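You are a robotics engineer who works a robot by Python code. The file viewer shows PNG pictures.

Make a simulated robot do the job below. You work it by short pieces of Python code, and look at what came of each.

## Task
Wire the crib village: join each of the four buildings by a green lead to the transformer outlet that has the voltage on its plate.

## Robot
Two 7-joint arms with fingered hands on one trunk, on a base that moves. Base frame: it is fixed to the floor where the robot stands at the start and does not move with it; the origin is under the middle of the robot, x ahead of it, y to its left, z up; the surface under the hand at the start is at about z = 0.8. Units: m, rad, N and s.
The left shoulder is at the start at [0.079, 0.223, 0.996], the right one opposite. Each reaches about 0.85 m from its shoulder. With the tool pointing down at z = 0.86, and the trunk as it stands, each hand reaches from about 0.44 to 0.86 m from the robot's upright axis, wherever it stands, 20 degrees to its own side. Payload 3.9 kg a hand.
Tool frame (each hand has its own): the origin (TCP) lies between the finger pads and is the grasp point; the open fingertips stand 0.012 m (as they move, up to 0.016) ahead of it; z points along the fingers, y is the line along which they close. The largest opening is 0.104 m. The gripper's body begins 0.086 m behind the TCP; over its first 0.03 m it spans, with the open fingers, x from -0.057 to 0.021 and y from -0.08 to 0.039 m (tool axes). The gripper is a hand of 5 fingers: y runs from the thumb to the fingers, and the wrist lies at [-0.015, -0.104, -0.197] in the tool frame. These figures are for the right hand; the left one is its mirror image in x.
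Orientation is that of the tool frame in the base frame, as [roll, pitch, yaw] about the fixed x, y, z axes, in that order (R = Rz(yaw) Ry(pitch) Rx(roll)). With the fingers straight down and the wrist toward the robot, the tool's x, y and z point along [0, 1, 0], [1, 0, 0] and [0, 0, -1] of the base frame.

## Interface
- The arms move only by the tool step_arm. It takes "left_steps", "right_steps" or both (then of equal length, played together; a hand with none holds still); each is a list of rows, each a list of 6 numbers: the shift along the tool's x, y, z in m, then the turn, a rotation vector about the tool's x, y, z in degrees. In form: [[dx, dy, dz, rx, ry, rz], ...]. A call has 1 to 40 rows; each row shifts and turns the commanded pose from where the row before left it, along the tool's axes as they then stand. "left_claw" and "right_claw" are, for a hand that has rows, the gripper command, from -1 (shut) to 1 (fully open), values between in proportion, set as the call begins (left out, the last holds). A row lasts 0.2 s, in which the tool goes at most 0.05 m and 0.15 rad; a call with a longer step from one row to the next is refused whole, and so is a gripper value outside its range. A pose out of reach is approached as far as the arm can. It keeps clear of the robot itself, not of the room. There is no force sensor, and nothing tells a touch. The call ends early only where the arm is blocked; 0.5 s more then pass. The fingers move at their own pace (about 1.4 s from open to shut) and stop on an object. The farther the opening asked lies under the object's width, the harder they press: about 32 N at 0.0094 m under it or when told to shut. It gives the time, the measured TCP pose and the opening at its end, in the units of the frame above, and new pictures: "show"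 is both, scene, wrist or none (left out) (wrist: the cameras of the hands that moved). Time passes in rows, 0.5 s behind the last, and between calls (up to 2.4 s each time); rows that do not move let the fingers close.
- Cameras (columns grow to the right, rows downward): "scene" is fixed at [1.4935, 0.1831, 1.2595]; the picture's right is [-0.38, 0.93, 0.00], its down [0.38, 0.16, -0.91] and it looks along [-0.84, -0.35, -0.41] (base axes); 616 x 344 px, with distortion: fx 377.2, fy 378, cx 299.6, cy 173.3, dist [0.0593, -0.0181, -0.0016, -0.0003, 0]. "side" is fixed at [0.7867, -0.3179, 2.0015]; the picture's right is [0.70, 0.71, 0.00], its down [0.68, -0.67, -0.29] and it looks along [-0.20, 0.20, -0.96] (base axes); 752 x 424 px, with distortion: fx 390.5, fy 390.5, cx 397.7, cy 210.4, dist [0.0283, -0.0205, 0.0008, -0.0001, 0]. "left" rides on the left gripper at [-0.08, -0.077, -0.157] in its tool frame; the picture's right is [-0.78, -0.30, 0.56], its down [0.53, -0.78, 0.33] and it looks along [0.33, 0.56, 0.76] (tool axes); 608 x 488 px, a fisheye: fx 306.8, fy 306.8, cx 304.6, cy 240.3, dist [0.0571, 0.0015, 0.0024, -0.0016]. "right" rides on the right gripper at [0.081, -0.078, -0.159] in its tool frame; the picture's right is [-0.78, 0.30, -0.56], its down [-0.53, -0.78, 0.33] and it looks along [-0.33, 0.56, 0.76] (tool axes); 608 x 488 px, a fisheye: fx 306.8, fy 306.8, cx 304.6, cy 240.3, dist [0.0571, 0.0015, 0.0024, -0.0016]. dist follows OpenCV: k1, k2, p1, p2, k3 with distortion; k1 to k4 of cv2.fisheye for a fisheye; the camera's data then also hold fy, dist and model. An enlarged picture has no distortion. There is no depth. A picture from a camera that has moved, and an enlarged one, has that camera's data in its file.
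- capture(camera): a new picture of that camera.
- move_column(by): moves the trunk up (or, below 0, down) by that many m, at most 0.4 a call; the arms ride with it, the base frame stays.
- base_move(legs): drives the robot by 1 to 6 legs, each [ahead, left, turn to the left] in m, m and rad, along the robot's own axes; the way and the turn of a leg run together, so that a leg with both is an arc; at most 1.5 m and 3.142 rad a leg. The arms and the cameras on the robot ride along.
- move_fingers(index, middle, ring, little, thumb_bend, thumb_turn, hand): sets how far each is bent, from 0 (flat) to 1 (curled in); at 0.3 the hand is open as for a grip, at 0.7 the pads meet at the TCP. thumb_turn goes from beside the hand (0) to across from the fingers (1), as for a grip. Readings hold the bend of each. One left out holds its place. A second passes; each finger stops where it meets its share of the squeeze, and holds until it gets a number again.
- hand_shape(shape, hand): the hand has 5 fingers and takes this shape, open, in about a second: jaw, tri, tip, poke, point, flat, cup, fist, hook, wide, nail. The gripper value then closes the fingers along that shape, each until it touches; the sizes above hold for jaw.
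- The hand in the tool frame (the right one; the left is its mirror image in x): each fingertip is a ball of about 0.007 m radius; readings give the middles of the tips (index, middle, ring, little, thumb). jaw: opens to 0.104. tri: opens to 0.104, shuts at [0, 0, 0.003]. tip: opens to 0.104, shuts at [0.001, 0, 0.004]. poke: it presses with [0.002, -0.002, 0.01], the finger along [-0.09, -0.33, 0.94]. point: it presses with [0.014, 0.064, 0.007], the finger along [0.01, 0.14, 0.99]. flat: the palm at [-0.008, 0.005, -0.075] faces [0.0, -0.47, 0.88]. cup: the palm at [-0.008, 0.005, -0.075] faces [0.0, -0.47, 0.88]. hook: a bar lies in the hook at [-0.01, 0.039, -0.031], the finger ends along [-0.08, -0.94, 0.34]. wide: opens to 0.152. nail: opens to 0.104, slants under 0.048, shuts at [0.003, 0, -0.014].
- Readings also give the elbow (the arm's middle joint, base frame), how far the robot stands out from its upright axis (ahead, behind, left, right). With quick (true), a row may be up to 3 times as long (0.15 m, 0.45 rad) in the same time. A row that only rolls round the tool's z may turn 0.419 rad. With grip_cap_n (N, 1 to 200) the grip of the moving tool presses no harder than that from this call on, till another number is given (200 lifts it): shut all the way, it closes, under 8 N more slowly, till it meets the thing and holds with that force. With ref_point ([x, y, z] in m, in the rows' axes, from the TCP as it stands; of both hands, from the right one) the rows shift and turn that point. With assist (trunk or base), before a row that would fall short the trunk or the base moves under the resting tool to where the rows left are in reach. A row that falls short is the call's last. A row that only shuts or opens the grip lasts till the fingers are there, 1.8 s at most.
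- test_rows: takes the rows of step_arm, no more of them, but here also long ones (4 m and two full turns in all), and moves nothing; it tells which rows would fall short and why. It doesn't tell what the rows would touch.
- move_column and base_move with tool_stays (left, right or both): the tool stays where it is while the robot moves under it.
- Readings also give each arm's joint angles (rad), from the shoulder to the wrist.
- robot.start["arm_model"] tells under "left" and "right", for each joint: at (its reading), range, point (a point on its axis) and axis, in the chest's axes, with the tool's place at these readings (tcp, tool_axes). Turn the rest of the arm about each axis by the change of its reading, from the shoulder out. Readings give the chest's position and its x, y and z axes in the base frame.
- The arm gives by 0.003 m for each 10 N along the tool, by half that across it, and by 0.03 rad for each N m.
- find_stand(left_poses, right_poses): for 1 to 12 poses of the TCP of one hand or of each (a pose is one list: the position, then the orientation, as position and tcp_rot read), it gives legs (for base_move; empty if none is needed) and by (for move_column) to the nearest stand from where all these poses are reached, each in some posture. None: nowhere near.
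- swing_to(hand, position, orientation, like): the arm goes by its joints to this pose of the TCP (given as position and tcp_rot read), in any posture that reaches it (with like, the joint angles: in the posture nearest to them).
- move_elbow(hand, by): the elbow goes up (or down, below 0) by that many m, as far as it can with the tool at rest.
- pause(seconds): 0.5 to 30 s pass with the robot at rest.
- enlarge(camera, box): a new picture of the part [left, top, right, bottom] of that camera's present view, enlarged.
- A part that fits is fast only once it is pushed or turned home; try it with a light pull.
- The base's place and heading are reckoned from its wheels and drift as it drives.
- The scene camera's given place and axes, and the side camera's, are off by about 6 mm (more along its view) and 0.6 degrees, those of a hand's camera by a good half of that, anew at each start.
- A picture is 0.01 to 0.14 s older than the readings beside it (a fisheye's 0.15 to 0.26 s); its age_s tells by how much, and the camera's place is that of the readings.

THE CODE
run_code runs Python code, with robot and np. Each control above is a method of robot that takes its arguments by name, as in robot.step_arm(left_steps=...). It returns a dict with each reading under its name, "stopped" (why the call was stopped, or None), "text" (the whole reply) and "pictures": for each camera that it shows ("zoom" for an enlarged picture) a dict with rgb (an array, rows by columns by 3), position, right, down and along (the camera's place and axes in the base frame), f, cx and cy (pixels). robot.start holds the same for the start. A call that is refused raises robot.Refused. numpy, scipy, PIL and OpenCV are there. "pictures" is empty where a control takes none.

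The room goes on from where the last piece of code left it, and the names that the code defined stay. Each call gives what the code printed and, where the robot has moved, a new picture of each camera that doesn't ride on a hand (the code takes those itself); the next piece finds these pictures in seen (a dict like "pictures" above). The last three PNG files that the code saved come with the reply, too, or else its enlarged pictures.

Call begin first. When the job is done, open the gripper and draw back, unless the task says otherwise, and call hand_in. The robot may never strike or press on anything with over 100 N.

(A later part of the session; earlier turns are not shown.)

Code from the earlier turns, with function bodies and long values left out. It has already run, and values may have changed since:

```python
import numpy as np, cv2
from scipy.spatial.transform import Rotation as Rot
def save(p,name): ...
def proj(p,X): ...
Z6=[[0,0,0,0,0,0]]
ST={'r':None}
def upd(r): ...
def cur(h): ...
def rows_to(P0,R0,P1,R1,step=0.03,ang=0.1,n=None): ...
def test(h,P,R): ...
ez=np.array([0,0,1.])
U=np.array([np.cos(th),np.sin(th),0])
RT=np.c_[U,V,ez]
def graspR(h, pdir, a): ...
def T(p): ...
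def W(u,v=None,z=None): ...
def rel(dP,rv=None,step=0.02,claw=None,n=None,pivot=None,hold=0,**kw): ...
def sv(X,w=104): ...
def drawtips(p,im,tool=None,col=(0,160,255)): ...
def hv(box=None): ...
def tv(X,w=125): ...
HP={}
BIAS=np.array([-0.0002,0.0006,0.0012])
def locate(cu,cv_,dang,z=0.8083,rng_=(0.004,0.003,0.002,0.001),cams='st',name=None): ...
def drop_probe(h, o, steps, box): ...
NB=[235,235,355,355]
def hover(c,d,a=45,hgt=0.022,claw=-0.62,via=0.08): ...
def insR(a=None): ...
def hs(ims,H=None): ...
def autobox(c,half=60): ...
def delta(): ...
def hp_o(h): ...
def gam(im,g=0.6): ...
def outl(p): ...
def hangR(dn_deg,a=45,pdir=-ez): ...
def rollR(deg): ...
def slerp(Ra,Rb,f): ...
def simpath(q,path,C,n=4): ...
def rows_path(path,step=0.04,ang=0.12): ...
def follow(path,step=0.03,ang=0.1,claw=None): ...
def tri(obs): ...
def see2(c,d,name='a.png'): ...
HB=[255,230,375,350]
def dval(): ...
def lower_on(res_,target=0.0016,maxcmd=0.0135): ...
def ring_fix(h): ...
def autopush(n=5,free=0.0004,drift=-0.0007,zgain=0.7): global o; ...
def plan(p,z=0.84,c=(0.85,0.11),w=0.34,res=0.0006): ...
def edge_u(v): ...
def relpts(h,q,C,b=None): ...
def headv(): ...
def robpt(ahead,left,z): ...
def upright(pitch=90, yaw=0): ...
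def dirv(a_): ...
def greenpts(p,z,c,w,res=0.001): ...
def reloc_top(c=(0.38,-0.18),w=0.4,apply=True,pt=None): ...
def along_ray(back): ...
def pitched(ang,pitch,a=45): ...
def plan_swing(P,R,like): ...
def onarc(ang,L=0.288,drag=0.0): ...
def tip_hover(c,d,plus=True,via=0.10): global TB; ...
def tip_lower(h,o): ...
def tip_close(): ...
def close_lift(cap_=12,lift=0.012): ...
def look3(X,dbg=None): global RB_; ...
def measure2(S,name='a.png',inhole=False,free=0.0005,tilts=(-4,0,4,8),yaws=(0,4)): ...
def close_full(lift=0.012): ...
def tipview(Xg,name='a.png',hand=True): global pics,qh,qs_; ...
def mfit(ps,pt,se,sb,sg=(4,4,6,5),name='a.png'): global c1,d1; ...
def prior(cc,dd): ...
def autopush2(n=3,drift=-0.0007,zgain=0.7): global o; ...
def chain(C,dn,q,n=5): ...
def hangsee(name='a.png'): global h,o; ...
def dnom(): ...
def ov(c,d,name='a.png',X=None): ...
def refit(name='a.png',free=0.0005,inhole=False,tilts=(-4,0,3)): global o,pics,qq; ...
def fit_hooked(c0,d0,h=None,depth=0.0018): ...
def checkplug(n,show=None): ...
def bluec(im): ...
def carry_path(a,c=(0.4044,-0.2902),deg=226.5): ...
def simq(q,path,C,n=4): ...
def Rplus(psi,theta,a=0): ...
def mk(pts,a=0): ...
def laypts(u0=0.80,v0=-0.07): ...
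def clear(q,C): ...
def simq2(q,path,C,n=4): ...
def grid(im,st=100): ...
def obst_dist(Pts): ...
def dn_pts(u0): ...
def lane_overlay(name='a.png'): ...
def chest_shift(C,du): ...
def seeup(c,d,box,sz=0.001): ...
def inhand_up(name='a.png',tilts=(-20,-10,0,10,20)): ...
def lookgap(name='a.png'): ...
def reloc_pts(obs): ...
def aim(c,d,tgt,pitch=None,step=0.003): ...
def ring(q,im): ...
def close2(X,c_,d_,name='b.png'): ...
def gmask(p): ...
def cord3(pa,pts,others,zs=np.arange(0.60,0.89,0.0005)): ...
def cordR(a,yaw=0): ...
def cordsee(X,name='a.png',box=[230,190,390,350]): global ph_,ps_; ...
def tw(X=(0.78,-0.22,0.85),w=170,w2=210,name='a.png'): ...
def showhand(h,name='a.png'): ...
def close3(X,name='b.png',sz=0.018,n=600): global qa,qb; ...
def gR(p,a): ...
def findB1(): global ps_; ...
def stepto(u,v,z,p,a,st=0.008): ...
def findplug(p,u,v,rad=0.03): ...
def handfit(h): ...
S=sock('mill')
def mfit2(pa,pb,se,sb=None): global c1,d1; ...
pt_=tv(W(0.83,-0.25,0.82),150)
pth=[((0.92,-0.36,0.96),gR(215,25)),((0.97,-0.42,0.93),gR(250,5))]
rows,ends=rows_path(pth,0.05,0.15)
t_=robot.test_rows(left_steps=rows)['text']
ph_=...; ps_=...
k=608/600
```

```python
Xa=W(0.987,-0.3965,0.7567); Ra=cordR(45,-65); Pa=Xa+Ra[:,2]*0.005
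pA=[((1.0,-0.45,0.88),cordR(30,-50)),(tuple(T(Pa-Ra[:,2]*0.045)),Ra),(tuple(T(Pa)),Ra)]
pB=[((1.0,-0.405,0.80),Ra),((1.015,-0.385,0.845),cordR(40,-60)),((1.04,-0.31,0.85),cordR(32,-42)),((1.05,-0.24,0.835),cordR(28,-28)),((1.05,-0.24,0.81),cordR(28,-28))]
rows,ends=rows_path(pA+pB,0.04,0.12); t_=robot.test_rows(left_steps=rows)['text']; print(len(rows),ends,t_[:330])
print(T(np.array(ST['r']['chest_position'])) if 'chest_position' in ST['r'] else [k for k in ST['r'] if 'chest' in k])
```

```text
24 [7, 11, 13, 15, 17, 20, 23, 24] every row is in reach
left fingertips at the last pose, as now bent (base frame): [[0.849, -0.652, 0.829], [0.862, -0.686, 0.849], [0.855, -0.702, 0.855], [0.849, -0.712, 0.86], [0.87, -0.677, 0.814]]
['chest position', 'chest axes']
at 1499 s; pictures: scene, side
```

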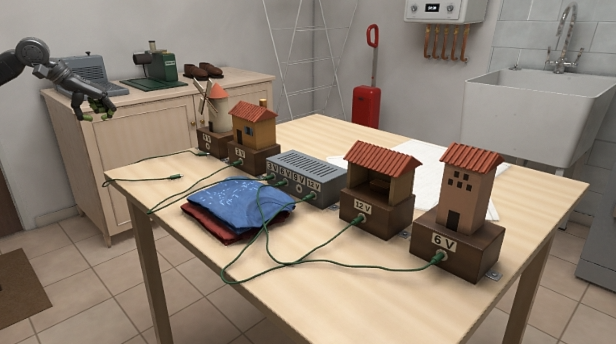

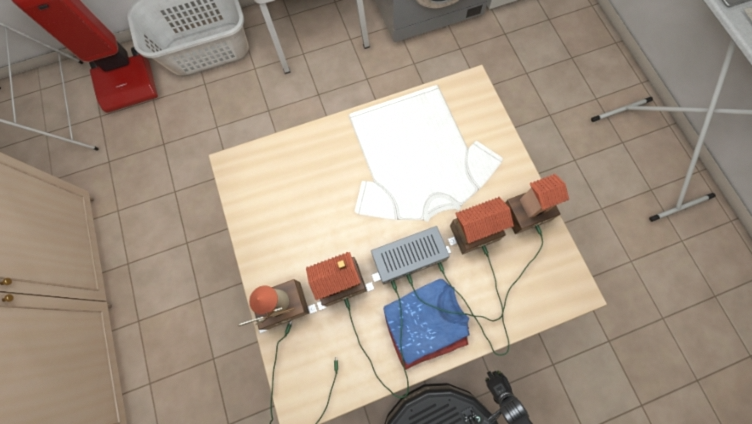

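```python
upd(robot.hand_shape(shape='tip',hand='left'))
follow(pA[:2],claw=-0.6,step=0.025)
ph_=hv([200,160,440,400]); hq=dict(ph_); hq['rgb']=gam(ph_['rgb'],0.7); im=drawtips(hq,hq['rgb'].copy()); cv2.drawMarker(im,tuple(np.round(proj(hq,Xa)).astype(int).tolist()),(255,0,255),cv2.MARKER_CROSS,14,1)
save(hs([sv(Xa+ez*0.03,120)['rgb'],im],560),'a.png')
```

```text
(1.0, -0.45, 0.88) err 1.3 [0.105, 0.855, 0.548, 1.531, 1.883, -1.531, -1.141] elbow [ 1.36 -0.46  0.9 ] w 0.0203
(np.float64(0.998953449549205), np.float64(-0.42213425528223164), np.float64(0.784984271247462)) err 1.8 [0.3, 0.716, 0.356, 1.042, 1.979, -1.796, -1.623] elbow [ 1.31 -0.43  0.88] w 0.019
at 1504 s; pictures: scene, side, a.png
```

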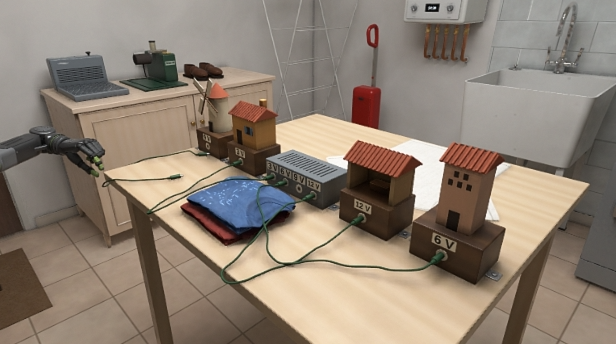

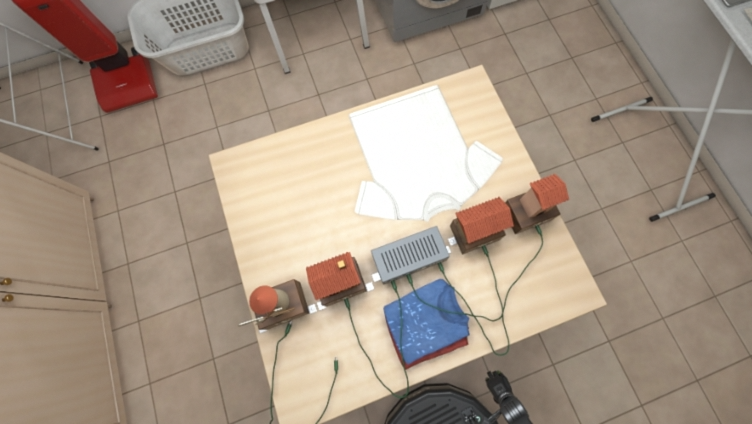

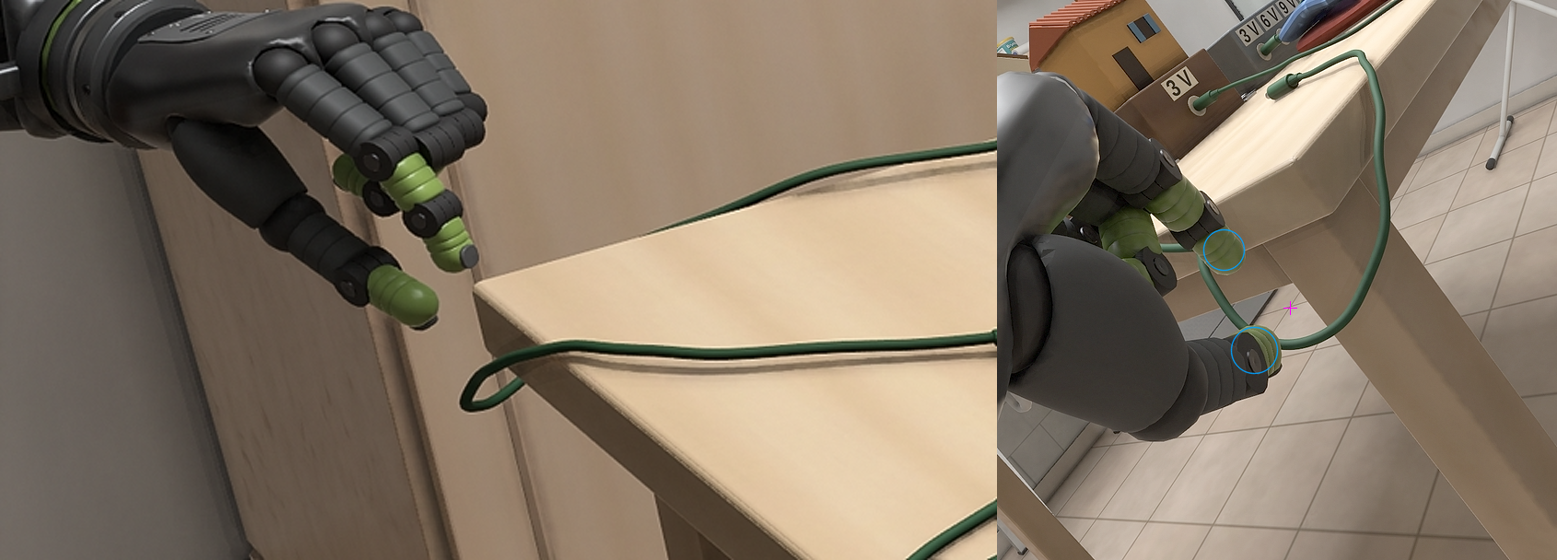

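```python
C0=W(1.0831,-0.3533,1.0839); dt=cv2.distanceTransform(gmask(dict(rgb=gam(ph_['rgb'],0.7))),cv2.DIST_L2,3); im=hq['rgb'].copy()
for p in ((0.9332,-0.3933,0.7418),(0.9731,-0.402,0.7544),(1.0,-0.3895,0.7587),(1.0149,-0.3649,0.7599),(1.0173,-0.3366,0.7785)):
    X1=W(*p); hits=[]
    for z in np.arange(0.70,0.80,0.0005):
        X=C0+(X1-C0)*(z-C0[2])/(X1[2]-C0[2]); uv=np.round(proj(ph_,X)).astype(int)
        if 0<=uv[0]<608 and 0<=uv[1]<608:
            im[uv[1],uv[0]]=(255,0,0)
            if dt[uv[1],uv[0]]>3: hits.append(T(X))
    print(p,[h_.round(4).tolist() for h_ in hits[::max(1,len(hits)//5)]])
save(im,'a.png')
```

```text
(0.9332, -0.3933, 0.7418) []
(0.9731, -0.402, 0.7544) []
(1.0, -0.3895, 0.7587) [[0.9955, -0.3915, 0.741]]
(1.0149, -0.3649, 0.7599) [[1.0133, -0.3652, 0.7525], [1.0134, -0.3651, 0.753], [1.0136, -0.3651, 0.7535]]
(1.0173, -0.3366, 0.7785) []
at 1504 s; pictures: a.png
```

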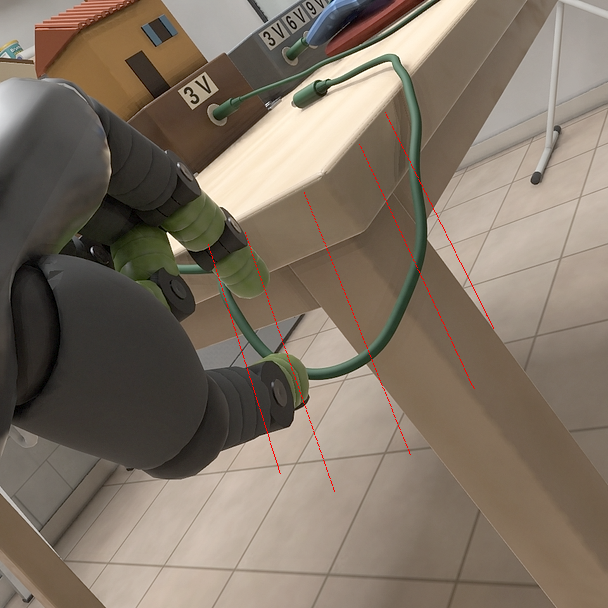

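```python
Xa=W(0.985,-0.3975,0.739); Pa=Xa+Ra[:,2]*0.005
follow([(tuple(T(Pa-Ra[:,2]*0.035).round(4)),Ra),(tuple(T(Pa).round(4)),Ra)],step=0.01)
cordsee(Xa)
```

```text
(np.float64(0.994), np.float64(-0.4167), np.float64(0.7602)) err 1.0 [0.332, 0.688, 0.323, 0.96, 1.948, -1.798, -1.689] elbow [ 1.29 -0.42  0.87] w 0.019
(np.float64(0.9835), np.float64(-0.3943), np.float64(0.7355)) err 2.9 [0.353, 0.641, 0.284, 0.937, 1.904, -1.765, -1.738] elbow [ 1.29 -0.41  0.86] w 0.019
[ 0.9816 -0.3958  0.7371] 0.019 [[-0.0002, 0.017, 0.0042], [0.0091, -0.0042, -0.0469], [0.0005, -0.0196, 0.0028]]
at 1506 s; pictures: scene, side, a.png
```

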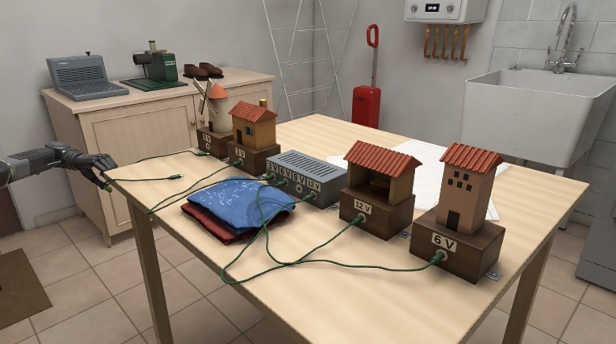

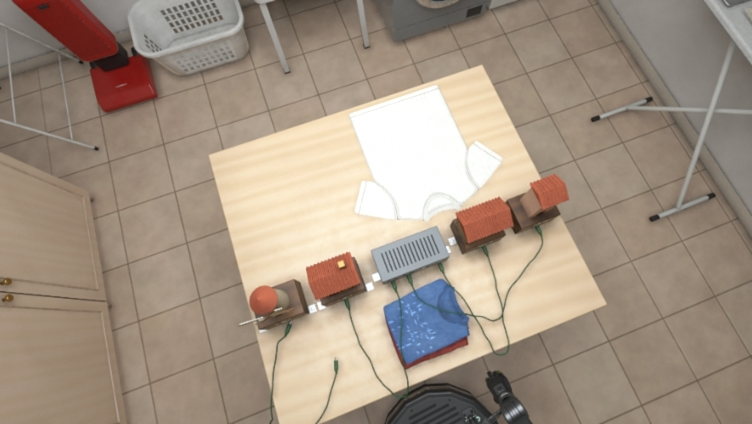

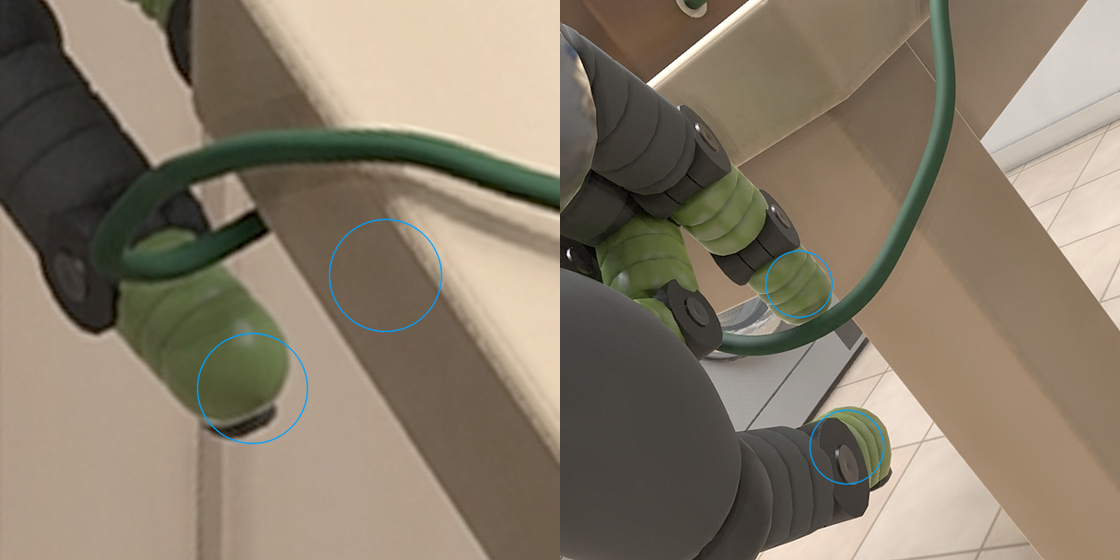

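```python
r=upd(robot.step_arm(left_steps=Z6,left_claw=-1,grip_cap_n=6)); r=upd(robot.pause(seconds=0.8)); print(r['left_grip_width'],np.array(r['left_fingertips'])[[0,4]].tolist())
follow([((0.995,-0.41,0.765),Ra),((1.005,-0.41,0.81),Ra),((1.015,-0.39,0.85),cordR(40,-60))],step=0.01)
save(hs([sv(W(0.90,-0.28,0.83),170),hv([200,100,500,400])],520),'a.png')
```

```text
0.0 [[-0.003, 0.0039, 0.0039], [0.0003, -0.0039, 0.0029]]
(0.995, -0.41, 0.765) err 2.2 [0.298, 0.675, 0.347, 1.028, 1.951, -1.782, -1.662] elbow [ 1.3  -0.42  0.86] w 0.0
(1.005, -0.41, 0.81) err 0.9 [0.234, 0.712, 0.396, 1.199, 2.021, -1.754, -1.52] elbow [ 1.32 -0.43  0.87] w 0.0
(1.015, -0.39, 0.85) err 1.7 [0.087, 0.714, 0.504, 1.532, 1.991, -1.604, -1.29] elbow [ 1.36 -0.43  0.87] w 0.0
at 1513 s; pictures: scene, side, a.png
```

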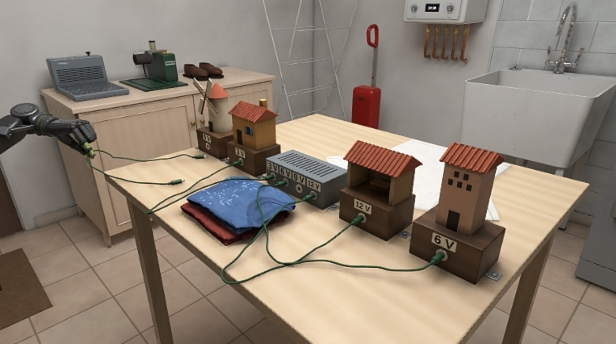

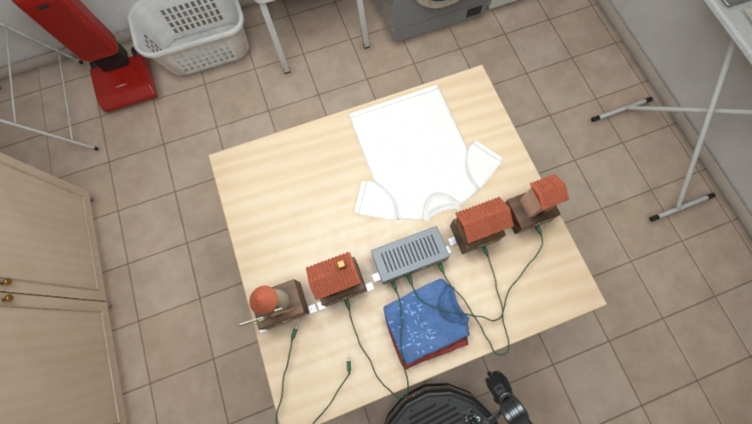

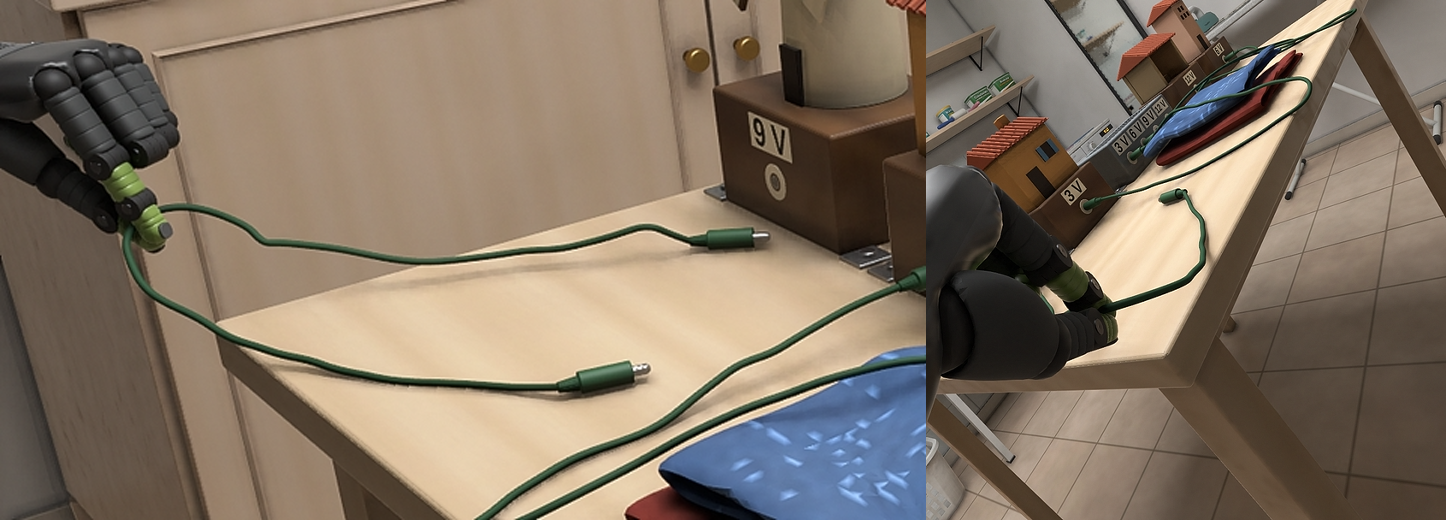

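```python
pth=[((1.05,-0.335,0.84),cordR(34,-58)),((1.075,-0.29,0.83),cordR(30,-58))]
rows,ends=rows_path(pth,0.04,0.12); t_=robot.test_rows(left_steps=rows)['text']; print(t_[:200])
if t_.startswith('every'):
    follow(pth,step=0.008)
    save(hs([sv(W(0.92,-0.24,0.82),190),tv(W(0.85,-0.22,0.82),170)],480),'a.png')
```

```text
every row is in reach
left fingertips at the last pose, as now bent (base frame): [[0.859, -0.712, 0.828], [0.854, -0.75, 0.88], [0.839, -0.757, 0.884], [0.828, -0.763, 0.889], [0.858, -0.72, 0.825]]
(1.05, -0.335, 0.84) err 0.5 [-0.106, 0.642, 0.56, 1.855, 1.883, -1.497, -1.159] elbow [ 1.41 -0.41  0.86] w 0.0
(1.075, -0.29, 0.83) err 2.1 [-0.215, 0.583, 0.548, 2.056, 1.78, -1.429, -1.07] elbow [ 1.44 -0.38  0.85] w 0.0
at 1517 s; pictures: scene, side, a.png
```

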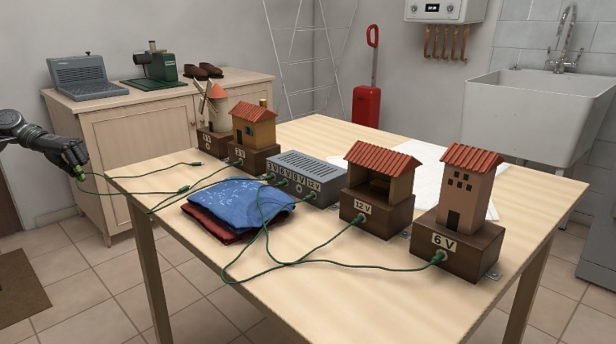

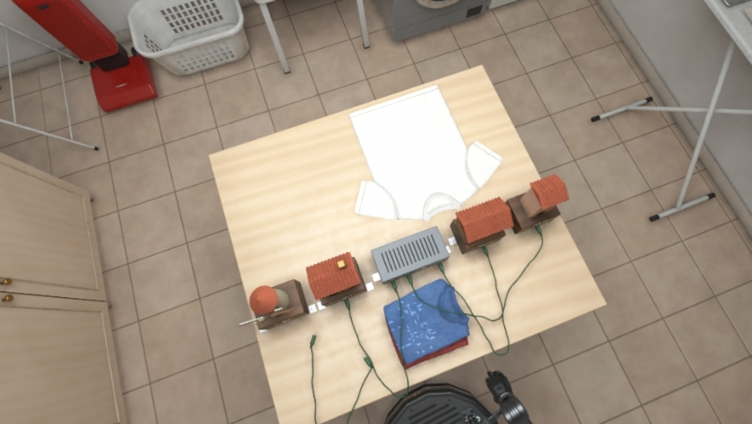

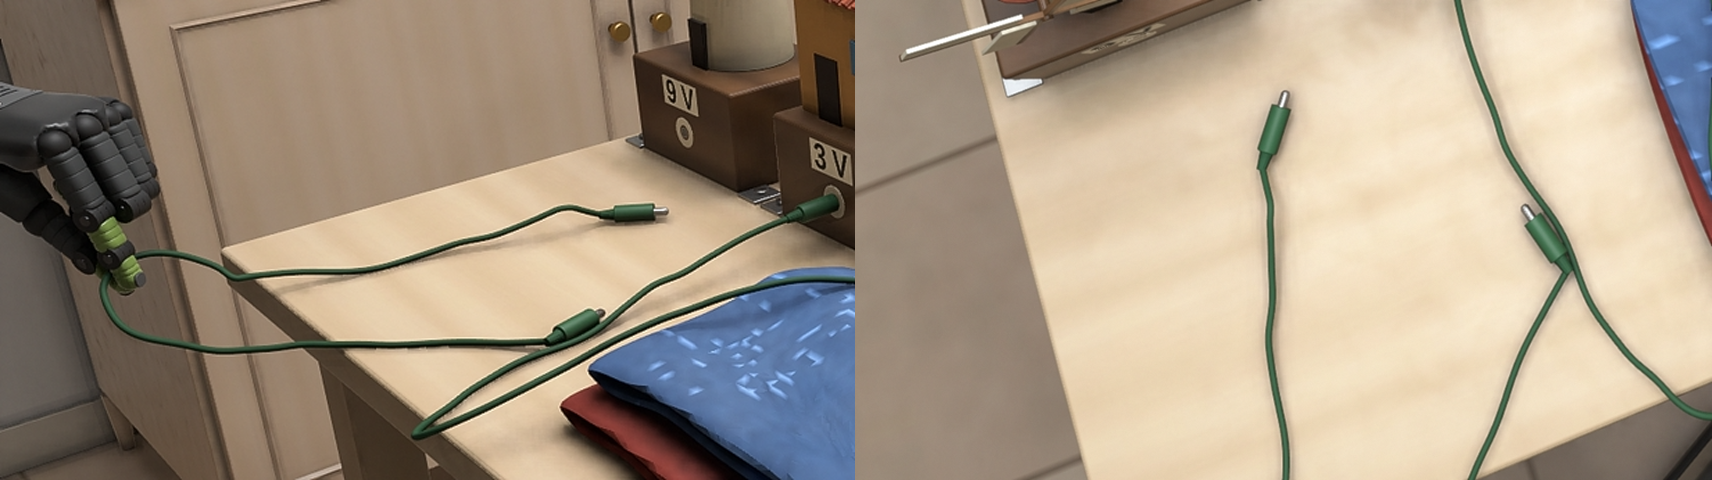

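```python
follow([((1.062,-0.29,0.822),cordR(30,-42))],step=0.004,ang=0.04)
save(hs([sv(W(0.92,-0.24,0.82),190),tv(W(0.85,-0.22,0.82),170)],480),'a.png')
```

```text
(1.062, -0.29, 0.822) err 1.7 [-0.3, 0.461, 0.585, 2.192, 1.576, -1.244, -0.922] elbow [ 1.47 -0.35  0.83] w 0.0
at 1519 s; pictures: scene, side, a.png
```

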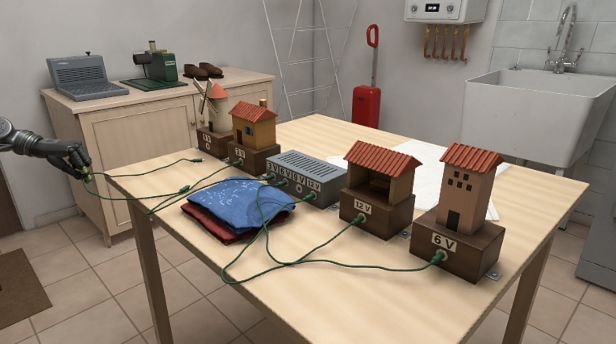

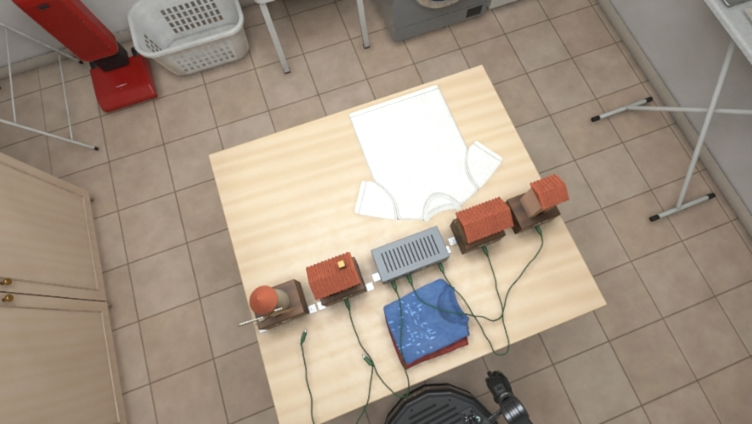

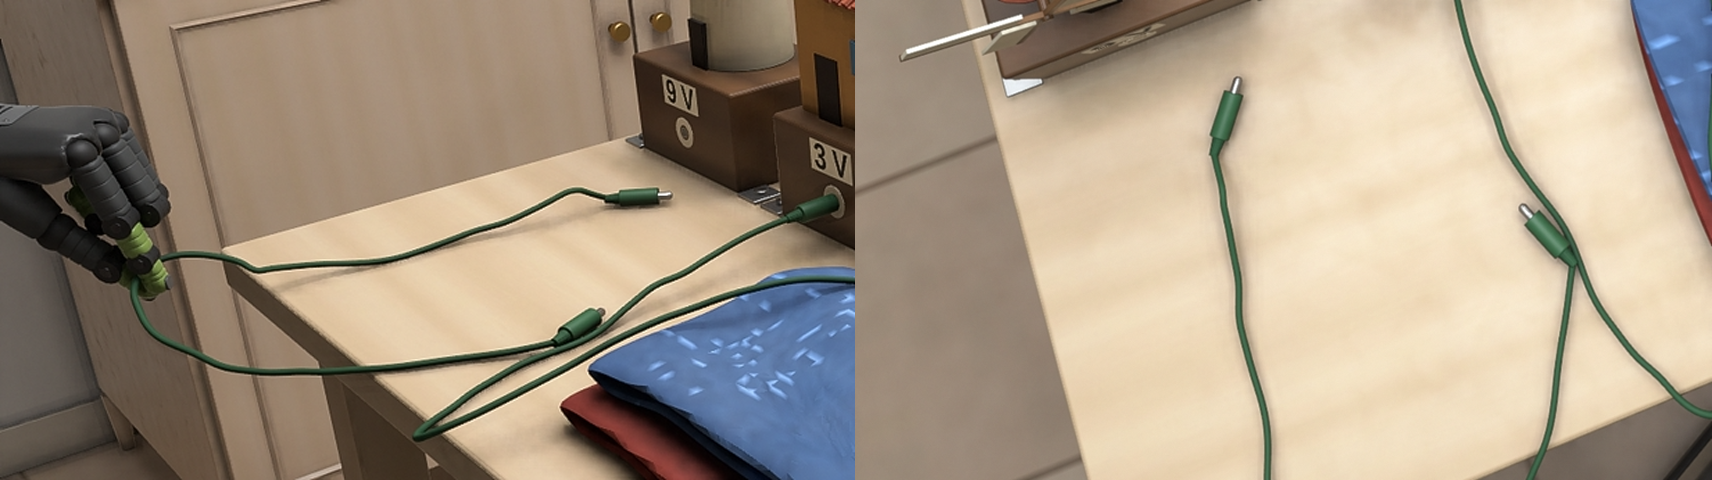

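```python
pth=[((1.055,-0.285,0.875),cordR(30,-40)),((1.05,-0.255,0.875),cordR(28,-18))]
rows,ends=rows_path(pth+[((1.055,-0.255,0.815),cordR(28,-18))],0.04,0.12); t_=robot.test_rows(left_steps=rows)['text']; print(t_[:250])
if t_.startswith('every'):
    follow(pth,step=0.006,ang=0.04)
    save(hs([sv(W(0.92,-0.24,0.82),190),tv(W(0.85,-0.22,0.82),170)],480),'a.png')
```

```text
left hand would fall short: row 6 (row 6: joint 4 at its end (1 is at the shoulder); short by 0.009 m and 0.105 rad; another posture of the arm reaches the last pose; with assist the robot looks for a place from which the rows are in reach)
left fing
at 1519 s; pictures: scene, side
```

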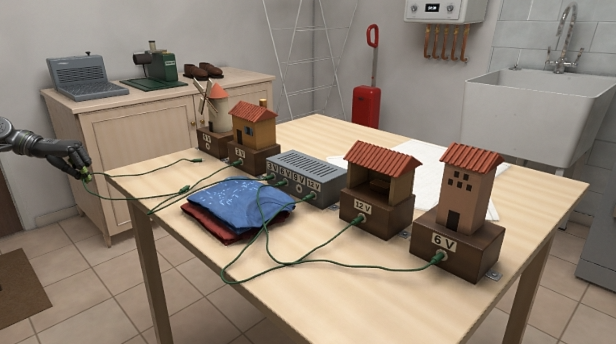

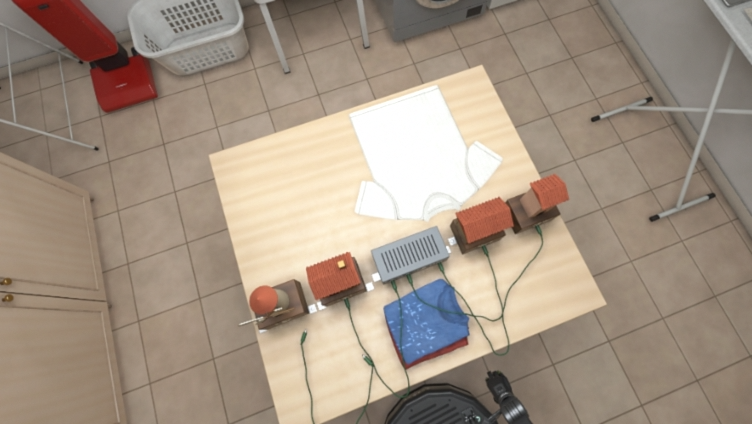

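```python
follow([((1.052,-0.275,0.795),cordR(30,-40))],step=0.005,ang=0.04)
r=upd(robot.step_arm(left_steps=Z6*2,left_claw=-0.45)); print(r['left_grip_width'])
a1=sv(W(0.92,-0.24,0.82),190)
Pt,Rt=cur('left'); rel(-Rt[:,2]*0.04,step=0.008); upd(robot.pause(seconds=1))
save(hs([a1,sv(W(0.92,-0.24,0.82),190)],480),'a.png')
```

```text
(1.052, -0.275, 0.795) err 1.2 [-0.3, 0.398, 0.506, 2.166, 1.492, -1.18, -0.96] elbow [ 1.47 -0.33  0.83] w 0.0
0.0278
at 1525 s; pictures: scene, side, a.png
```

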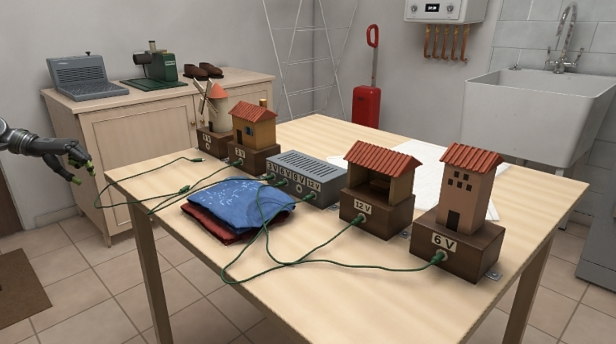

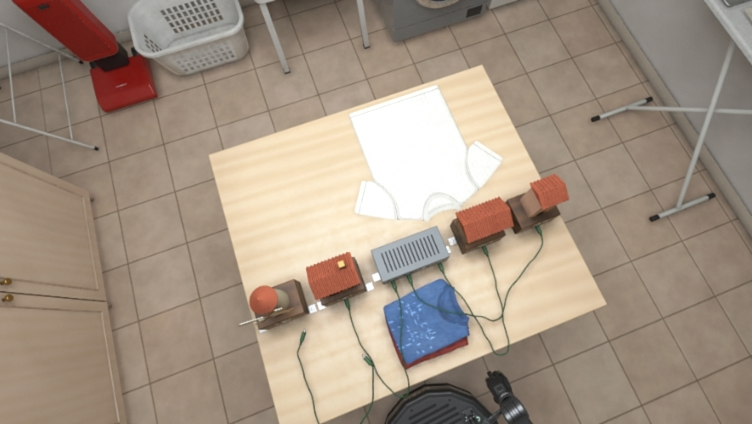

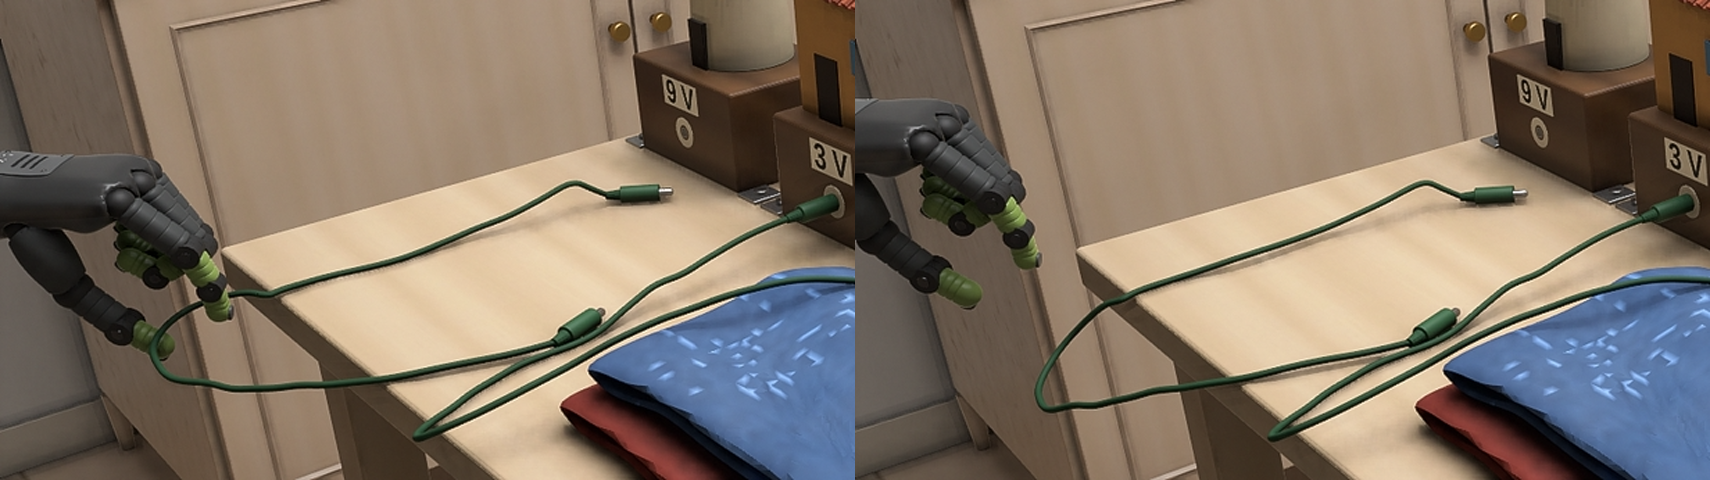

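```python
pth=[((1.06,-0.35,0.89),cordR(25,-50)),((0.97,-0.36,0.96),gR(215,15)),((0.88,-0.32,0.96),gR(190,40))]
rows,ends=rows_path(pth,0.04,0.12); t_=robot.test_rows(left_steps=rows)['text']; print(t_[:250])
if t_.startswith('every'):
    follow(pth)
    r=upd(robot.move_elbow(hand='left',by=0.10)); print(r['left_joint angles'],T(np.array(r['left_elbow'])))
    upd(robot.hand_shape(shape='nail',hand='left'))
    pt_=tv(W(0.80,-0.22,0.82),130)
    b,ang=findplug(pt_,0.768,-0.24); print(b,ang)
    c,d=locate(b[0],b[1],ang,cams='st',name='b.png')
```

```text
every row is in reach
left fingertips at the last pose, as now bent (base frame): [[0.667, -0.651, 0.955], [0.687, -0.681, 1.0], [0.679, -0.683, 1.017], [0.675, -0.683, 1.029], [0.659, -0.695, 0.956]]
(1.06, -0.35, 0.89) err 1.2 [-0.178, 0.754, 0.684, 2.054, 1.799, -1.433, -0.857] elbow [ 1.42 -0.43  0.88] w 0.0278
(0.97, -0.36, 0.96) err 1.3 [0.569, 1.225, -0.089, 1.997, 1.573, -1.386, -0.611] elbow [ 1.31 -0.51  1.02] w 0.0278
(0.88, -0.32, 0.96) err 2.9 [0.691, 1.0, -0.218, 1.901, 1.471, -1.236, -1.222] elbow [ 1.26 -0.48  0.97] w 0.0278
[1.136, 1.297, -0.89, 1.904, 1.714, -0.878, -1.225] [ 1.2849 -0.5234  1.0624]
[ 0.7706 -0.2371] 143.789698109826
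plug [ 0.7697 -0.2367  0.8073] dir 144.1 [37, 53] med 0.59
at 1533 s; pictures: scene, side, b.png
```

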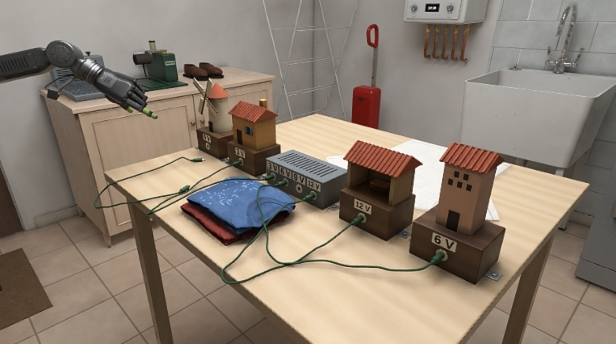

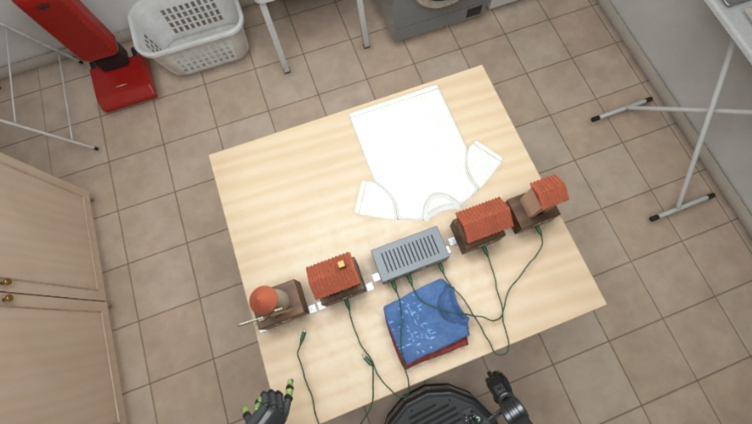

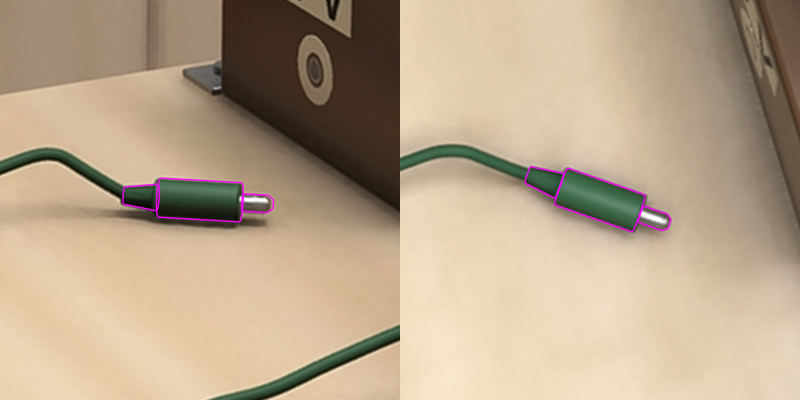

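```python
follow([((0.82,-0.28,0.92),gR(160,44))],claw=-0.62)
dh=np.array([d[0],d[1],0]); dh/=np.linalg.norm(dh); print(test('left',c-ez*0.01,graspR('left',dh,46))[:120] if isinstance(test('left',c,graspR('left',dh,46)),str) else '')
res_=hover(c,d,46,via=0.06)
if res_: h=lower_on(res_); showhand(h); print(ST['r']['left_joint angles'])
```

```text
(0.82, -0.28, 0.92) err 1.1 [1.145, 0.955, -0.864, 1.414, 2.019, -1.206, -2.018] elbow [ 1.2  -0.47  1.02] w 0.0258
every row is in reach
left fingertips at the last pose, as now bent (base frame): [[0.615, -0.557, 0.805], [0.605, -0.58
left at [ 0.5886 -0.5499  0.8595] err [-1.3274 -0.0356  0.2888] ang [0.19 0.04 0.22] w 0.0208 q [1.225, 0.602, -0.897, 0.869, 2.004, -1.443, -2.463]
left at [ 0.5906 -0.5526  0.8208] err [ 0.6726 -2.7356 -0.4112] ang [-0.48  0.24  0.19] w 0.0209 q [1.173, 0.581, -0.892, 0.833, 1.981, -1.417, -2.527]
apparent shift [-0.5 -0.9 -0.6] [20] pinch off [-7.7  0.9 22.5]
pinch off [-6.3  0.9  9.1] [19]
  cmd 3.0 got 2.9 side [-0.   0.2 -0. ] [19] z 0.8044
  cmd 2.6 got 2.0 side [ 0.1 -0.3  0.1] [19] z 0.8011
  cmd 1.4 got 2.1 side [-0.1  0.2 -0.1] [17] z 0.7998
delta 1.8 back 5.9 side 0.4 cmd 0.007005535834620392
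[1.171, 0.552, -0.927, 0.756, 2.004, -1.405, -2.592]
at 1543 s; pictures: scene, side, a.png
```

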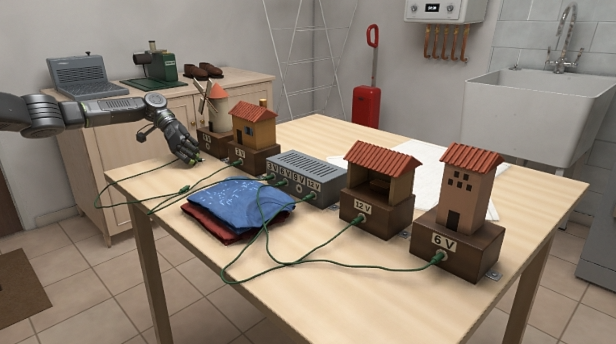

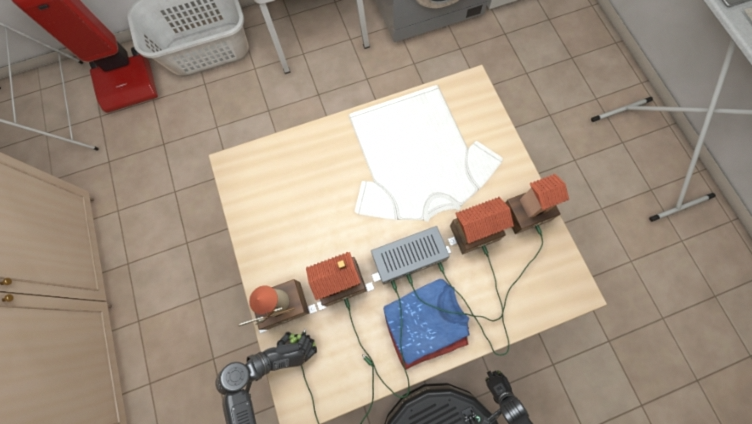

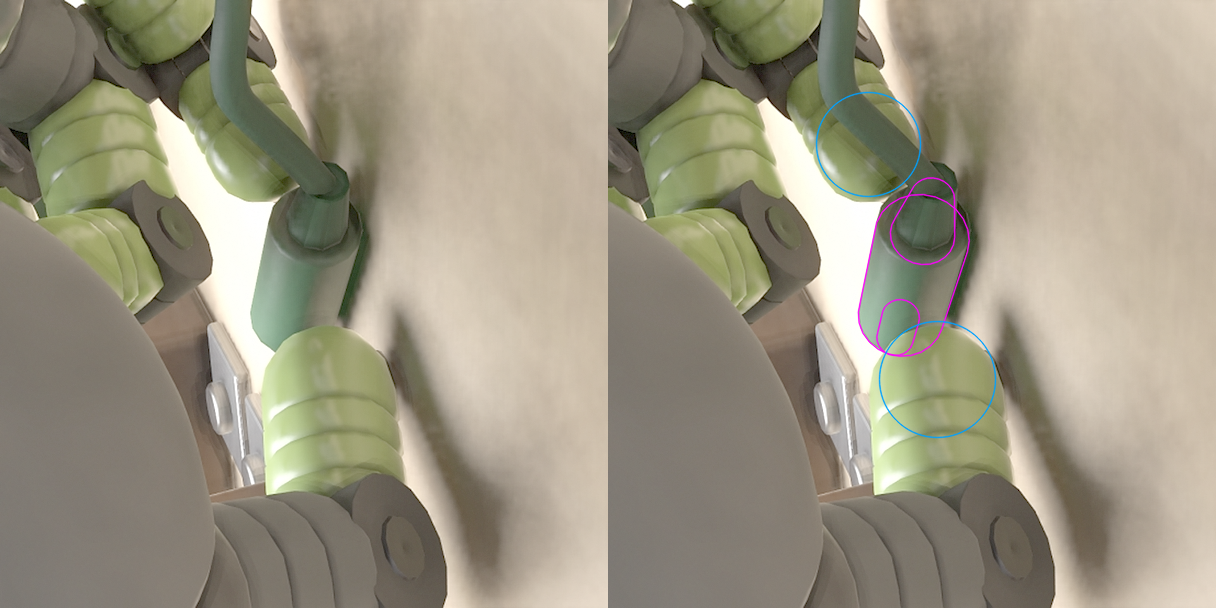

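```python
h,q_,o2=drop_probe(h,hp_o(h),[0.001,0.001],NB); print(delta())
r=upd(robot.step_arm(left_steps=Z6,left_claw=-1,grip_cap_n=8)); r=upd(robot.pause(seconds=0.8)); print('closed',r['left_grip_width'],np.array(r['left_fingertips'])[[0,4]].tolist())
ims=[gam(hv(HB)['rgb'],0.5)]
rel([0,0,0.012],step=0.006); h=hv(HB); handfit(h); ims.append(gam(h['rgb'],0.5))
upd(robot.pause(seconds=4)); h=hv(HB); handfit(h); ims.append(gam(h['rgb'],0.5)); print(ST['r']['left_grip_width'])
save(np.hstack([i[60:460,150:450] for i in ims]),'a.png')
```

```text
cmd 1.0 got 0.7 side [ 0.1 -0.3  0.1] [17] z 0.7999
  cmd 2.0 got 0.3 side [ 0.1 -0.4  0.1] [17] z 0.8002
delta 1.1 back 5.8 side 1.2
closed 0.0084 [[-0.0029, 0.0102, -0.0137], [-0.0016, -0.0134, -0.0159]]
[20] [ 0.0005 -0.0008 -0.0057] [ 0.6944 -0.0054  0.7195] delta 3.6 back 8.8 side -0.4
[22] [ 0.0011 -0.0012 -0.0058] [0.706  0.0096 0.7082] delta 3.3 back 9.2 side 0.0
0.0075
at 1552 s; pictures: scene, side, a.png
```

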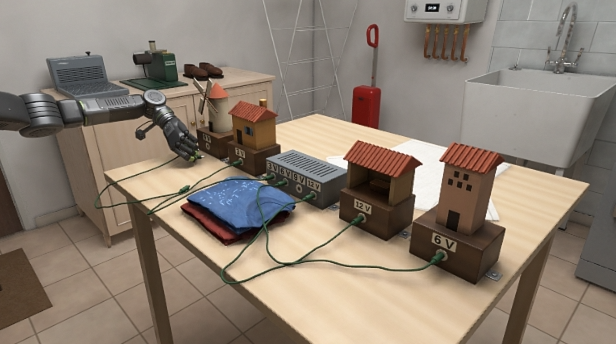

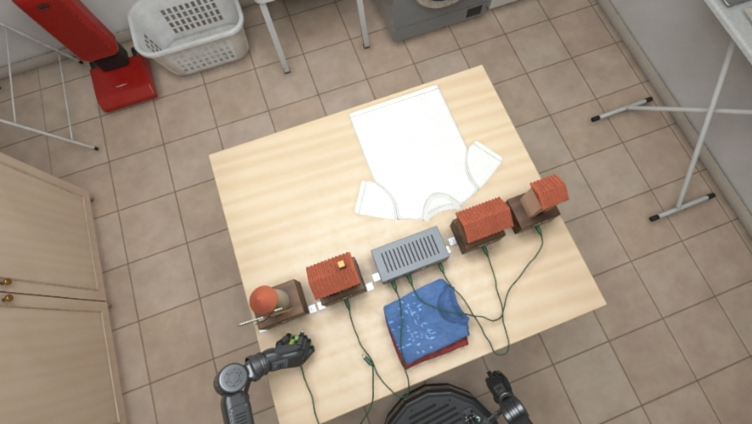

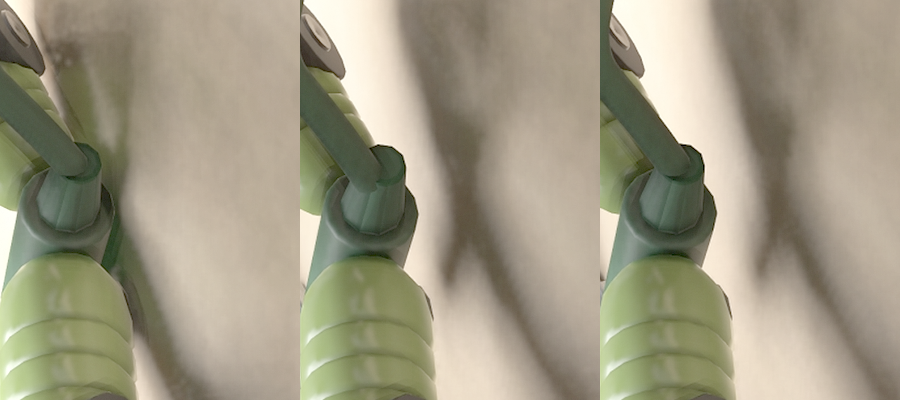

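```python
HP['c'],HP['d']=np.array([-0.001,-0.0015,-0.0065]),np.array([0.715,-0.02,0.70]); HP['d']/=np.linalg.norm(HP['d'])
Ri=Rot.from_rotvec(ez*np.radians(-1)).as_matrix()@insR(44.5); print((Ri@HP['d'])@RT)
Pg=S+U*0.028-RT@BIAS-Ri@HP['c']
P0,R0=cur('left'); rows=rows_to(P0,R0,Pg+U*0.025+ez*0.002,Ri,0.012,0.08)+rows_to(Pg+U*0.025+ez*0.002,Ri,Pg,Ri,0.008,0.1)
t_=robot.test_rows(left_steps=rows)['text']; print(len(rows),t_[:60])
if t_.startswith('every'):
    r=upd(robot.step_arm(left_steps=rows+Z6)); print(r['stopped'],r['left_joint angles'])
    tipview(S+U*0.005); close3(S+U*0.006)
```

```text
[-1.     -0.0025  0.0019]
12 every row is in reach
left fingertips at the last pose, as n
None [1.08, 0.759, -0.955, 1.236, 1.775, -0.834, -1.852]
reg shift [ 2.   1.1 -1.2] rot [-0.04 -0.06 -0.1 ] n [282, 0] inl 282 med 0.29
tip rel socket (u,v,z) mm [7.18 3.15 0.53]  yaw -0.1 pitch 0.1
w 0.0076 tcp [ 738.9 -260.3  827.4] [[-0.0029, 0.0102, -0.0137], [-0.0033, -0.0126, -0.0154]] delta 4.3 back 7.1 side 0.3
at 1554 s; pictures: scene, side, a.png, b.png
```

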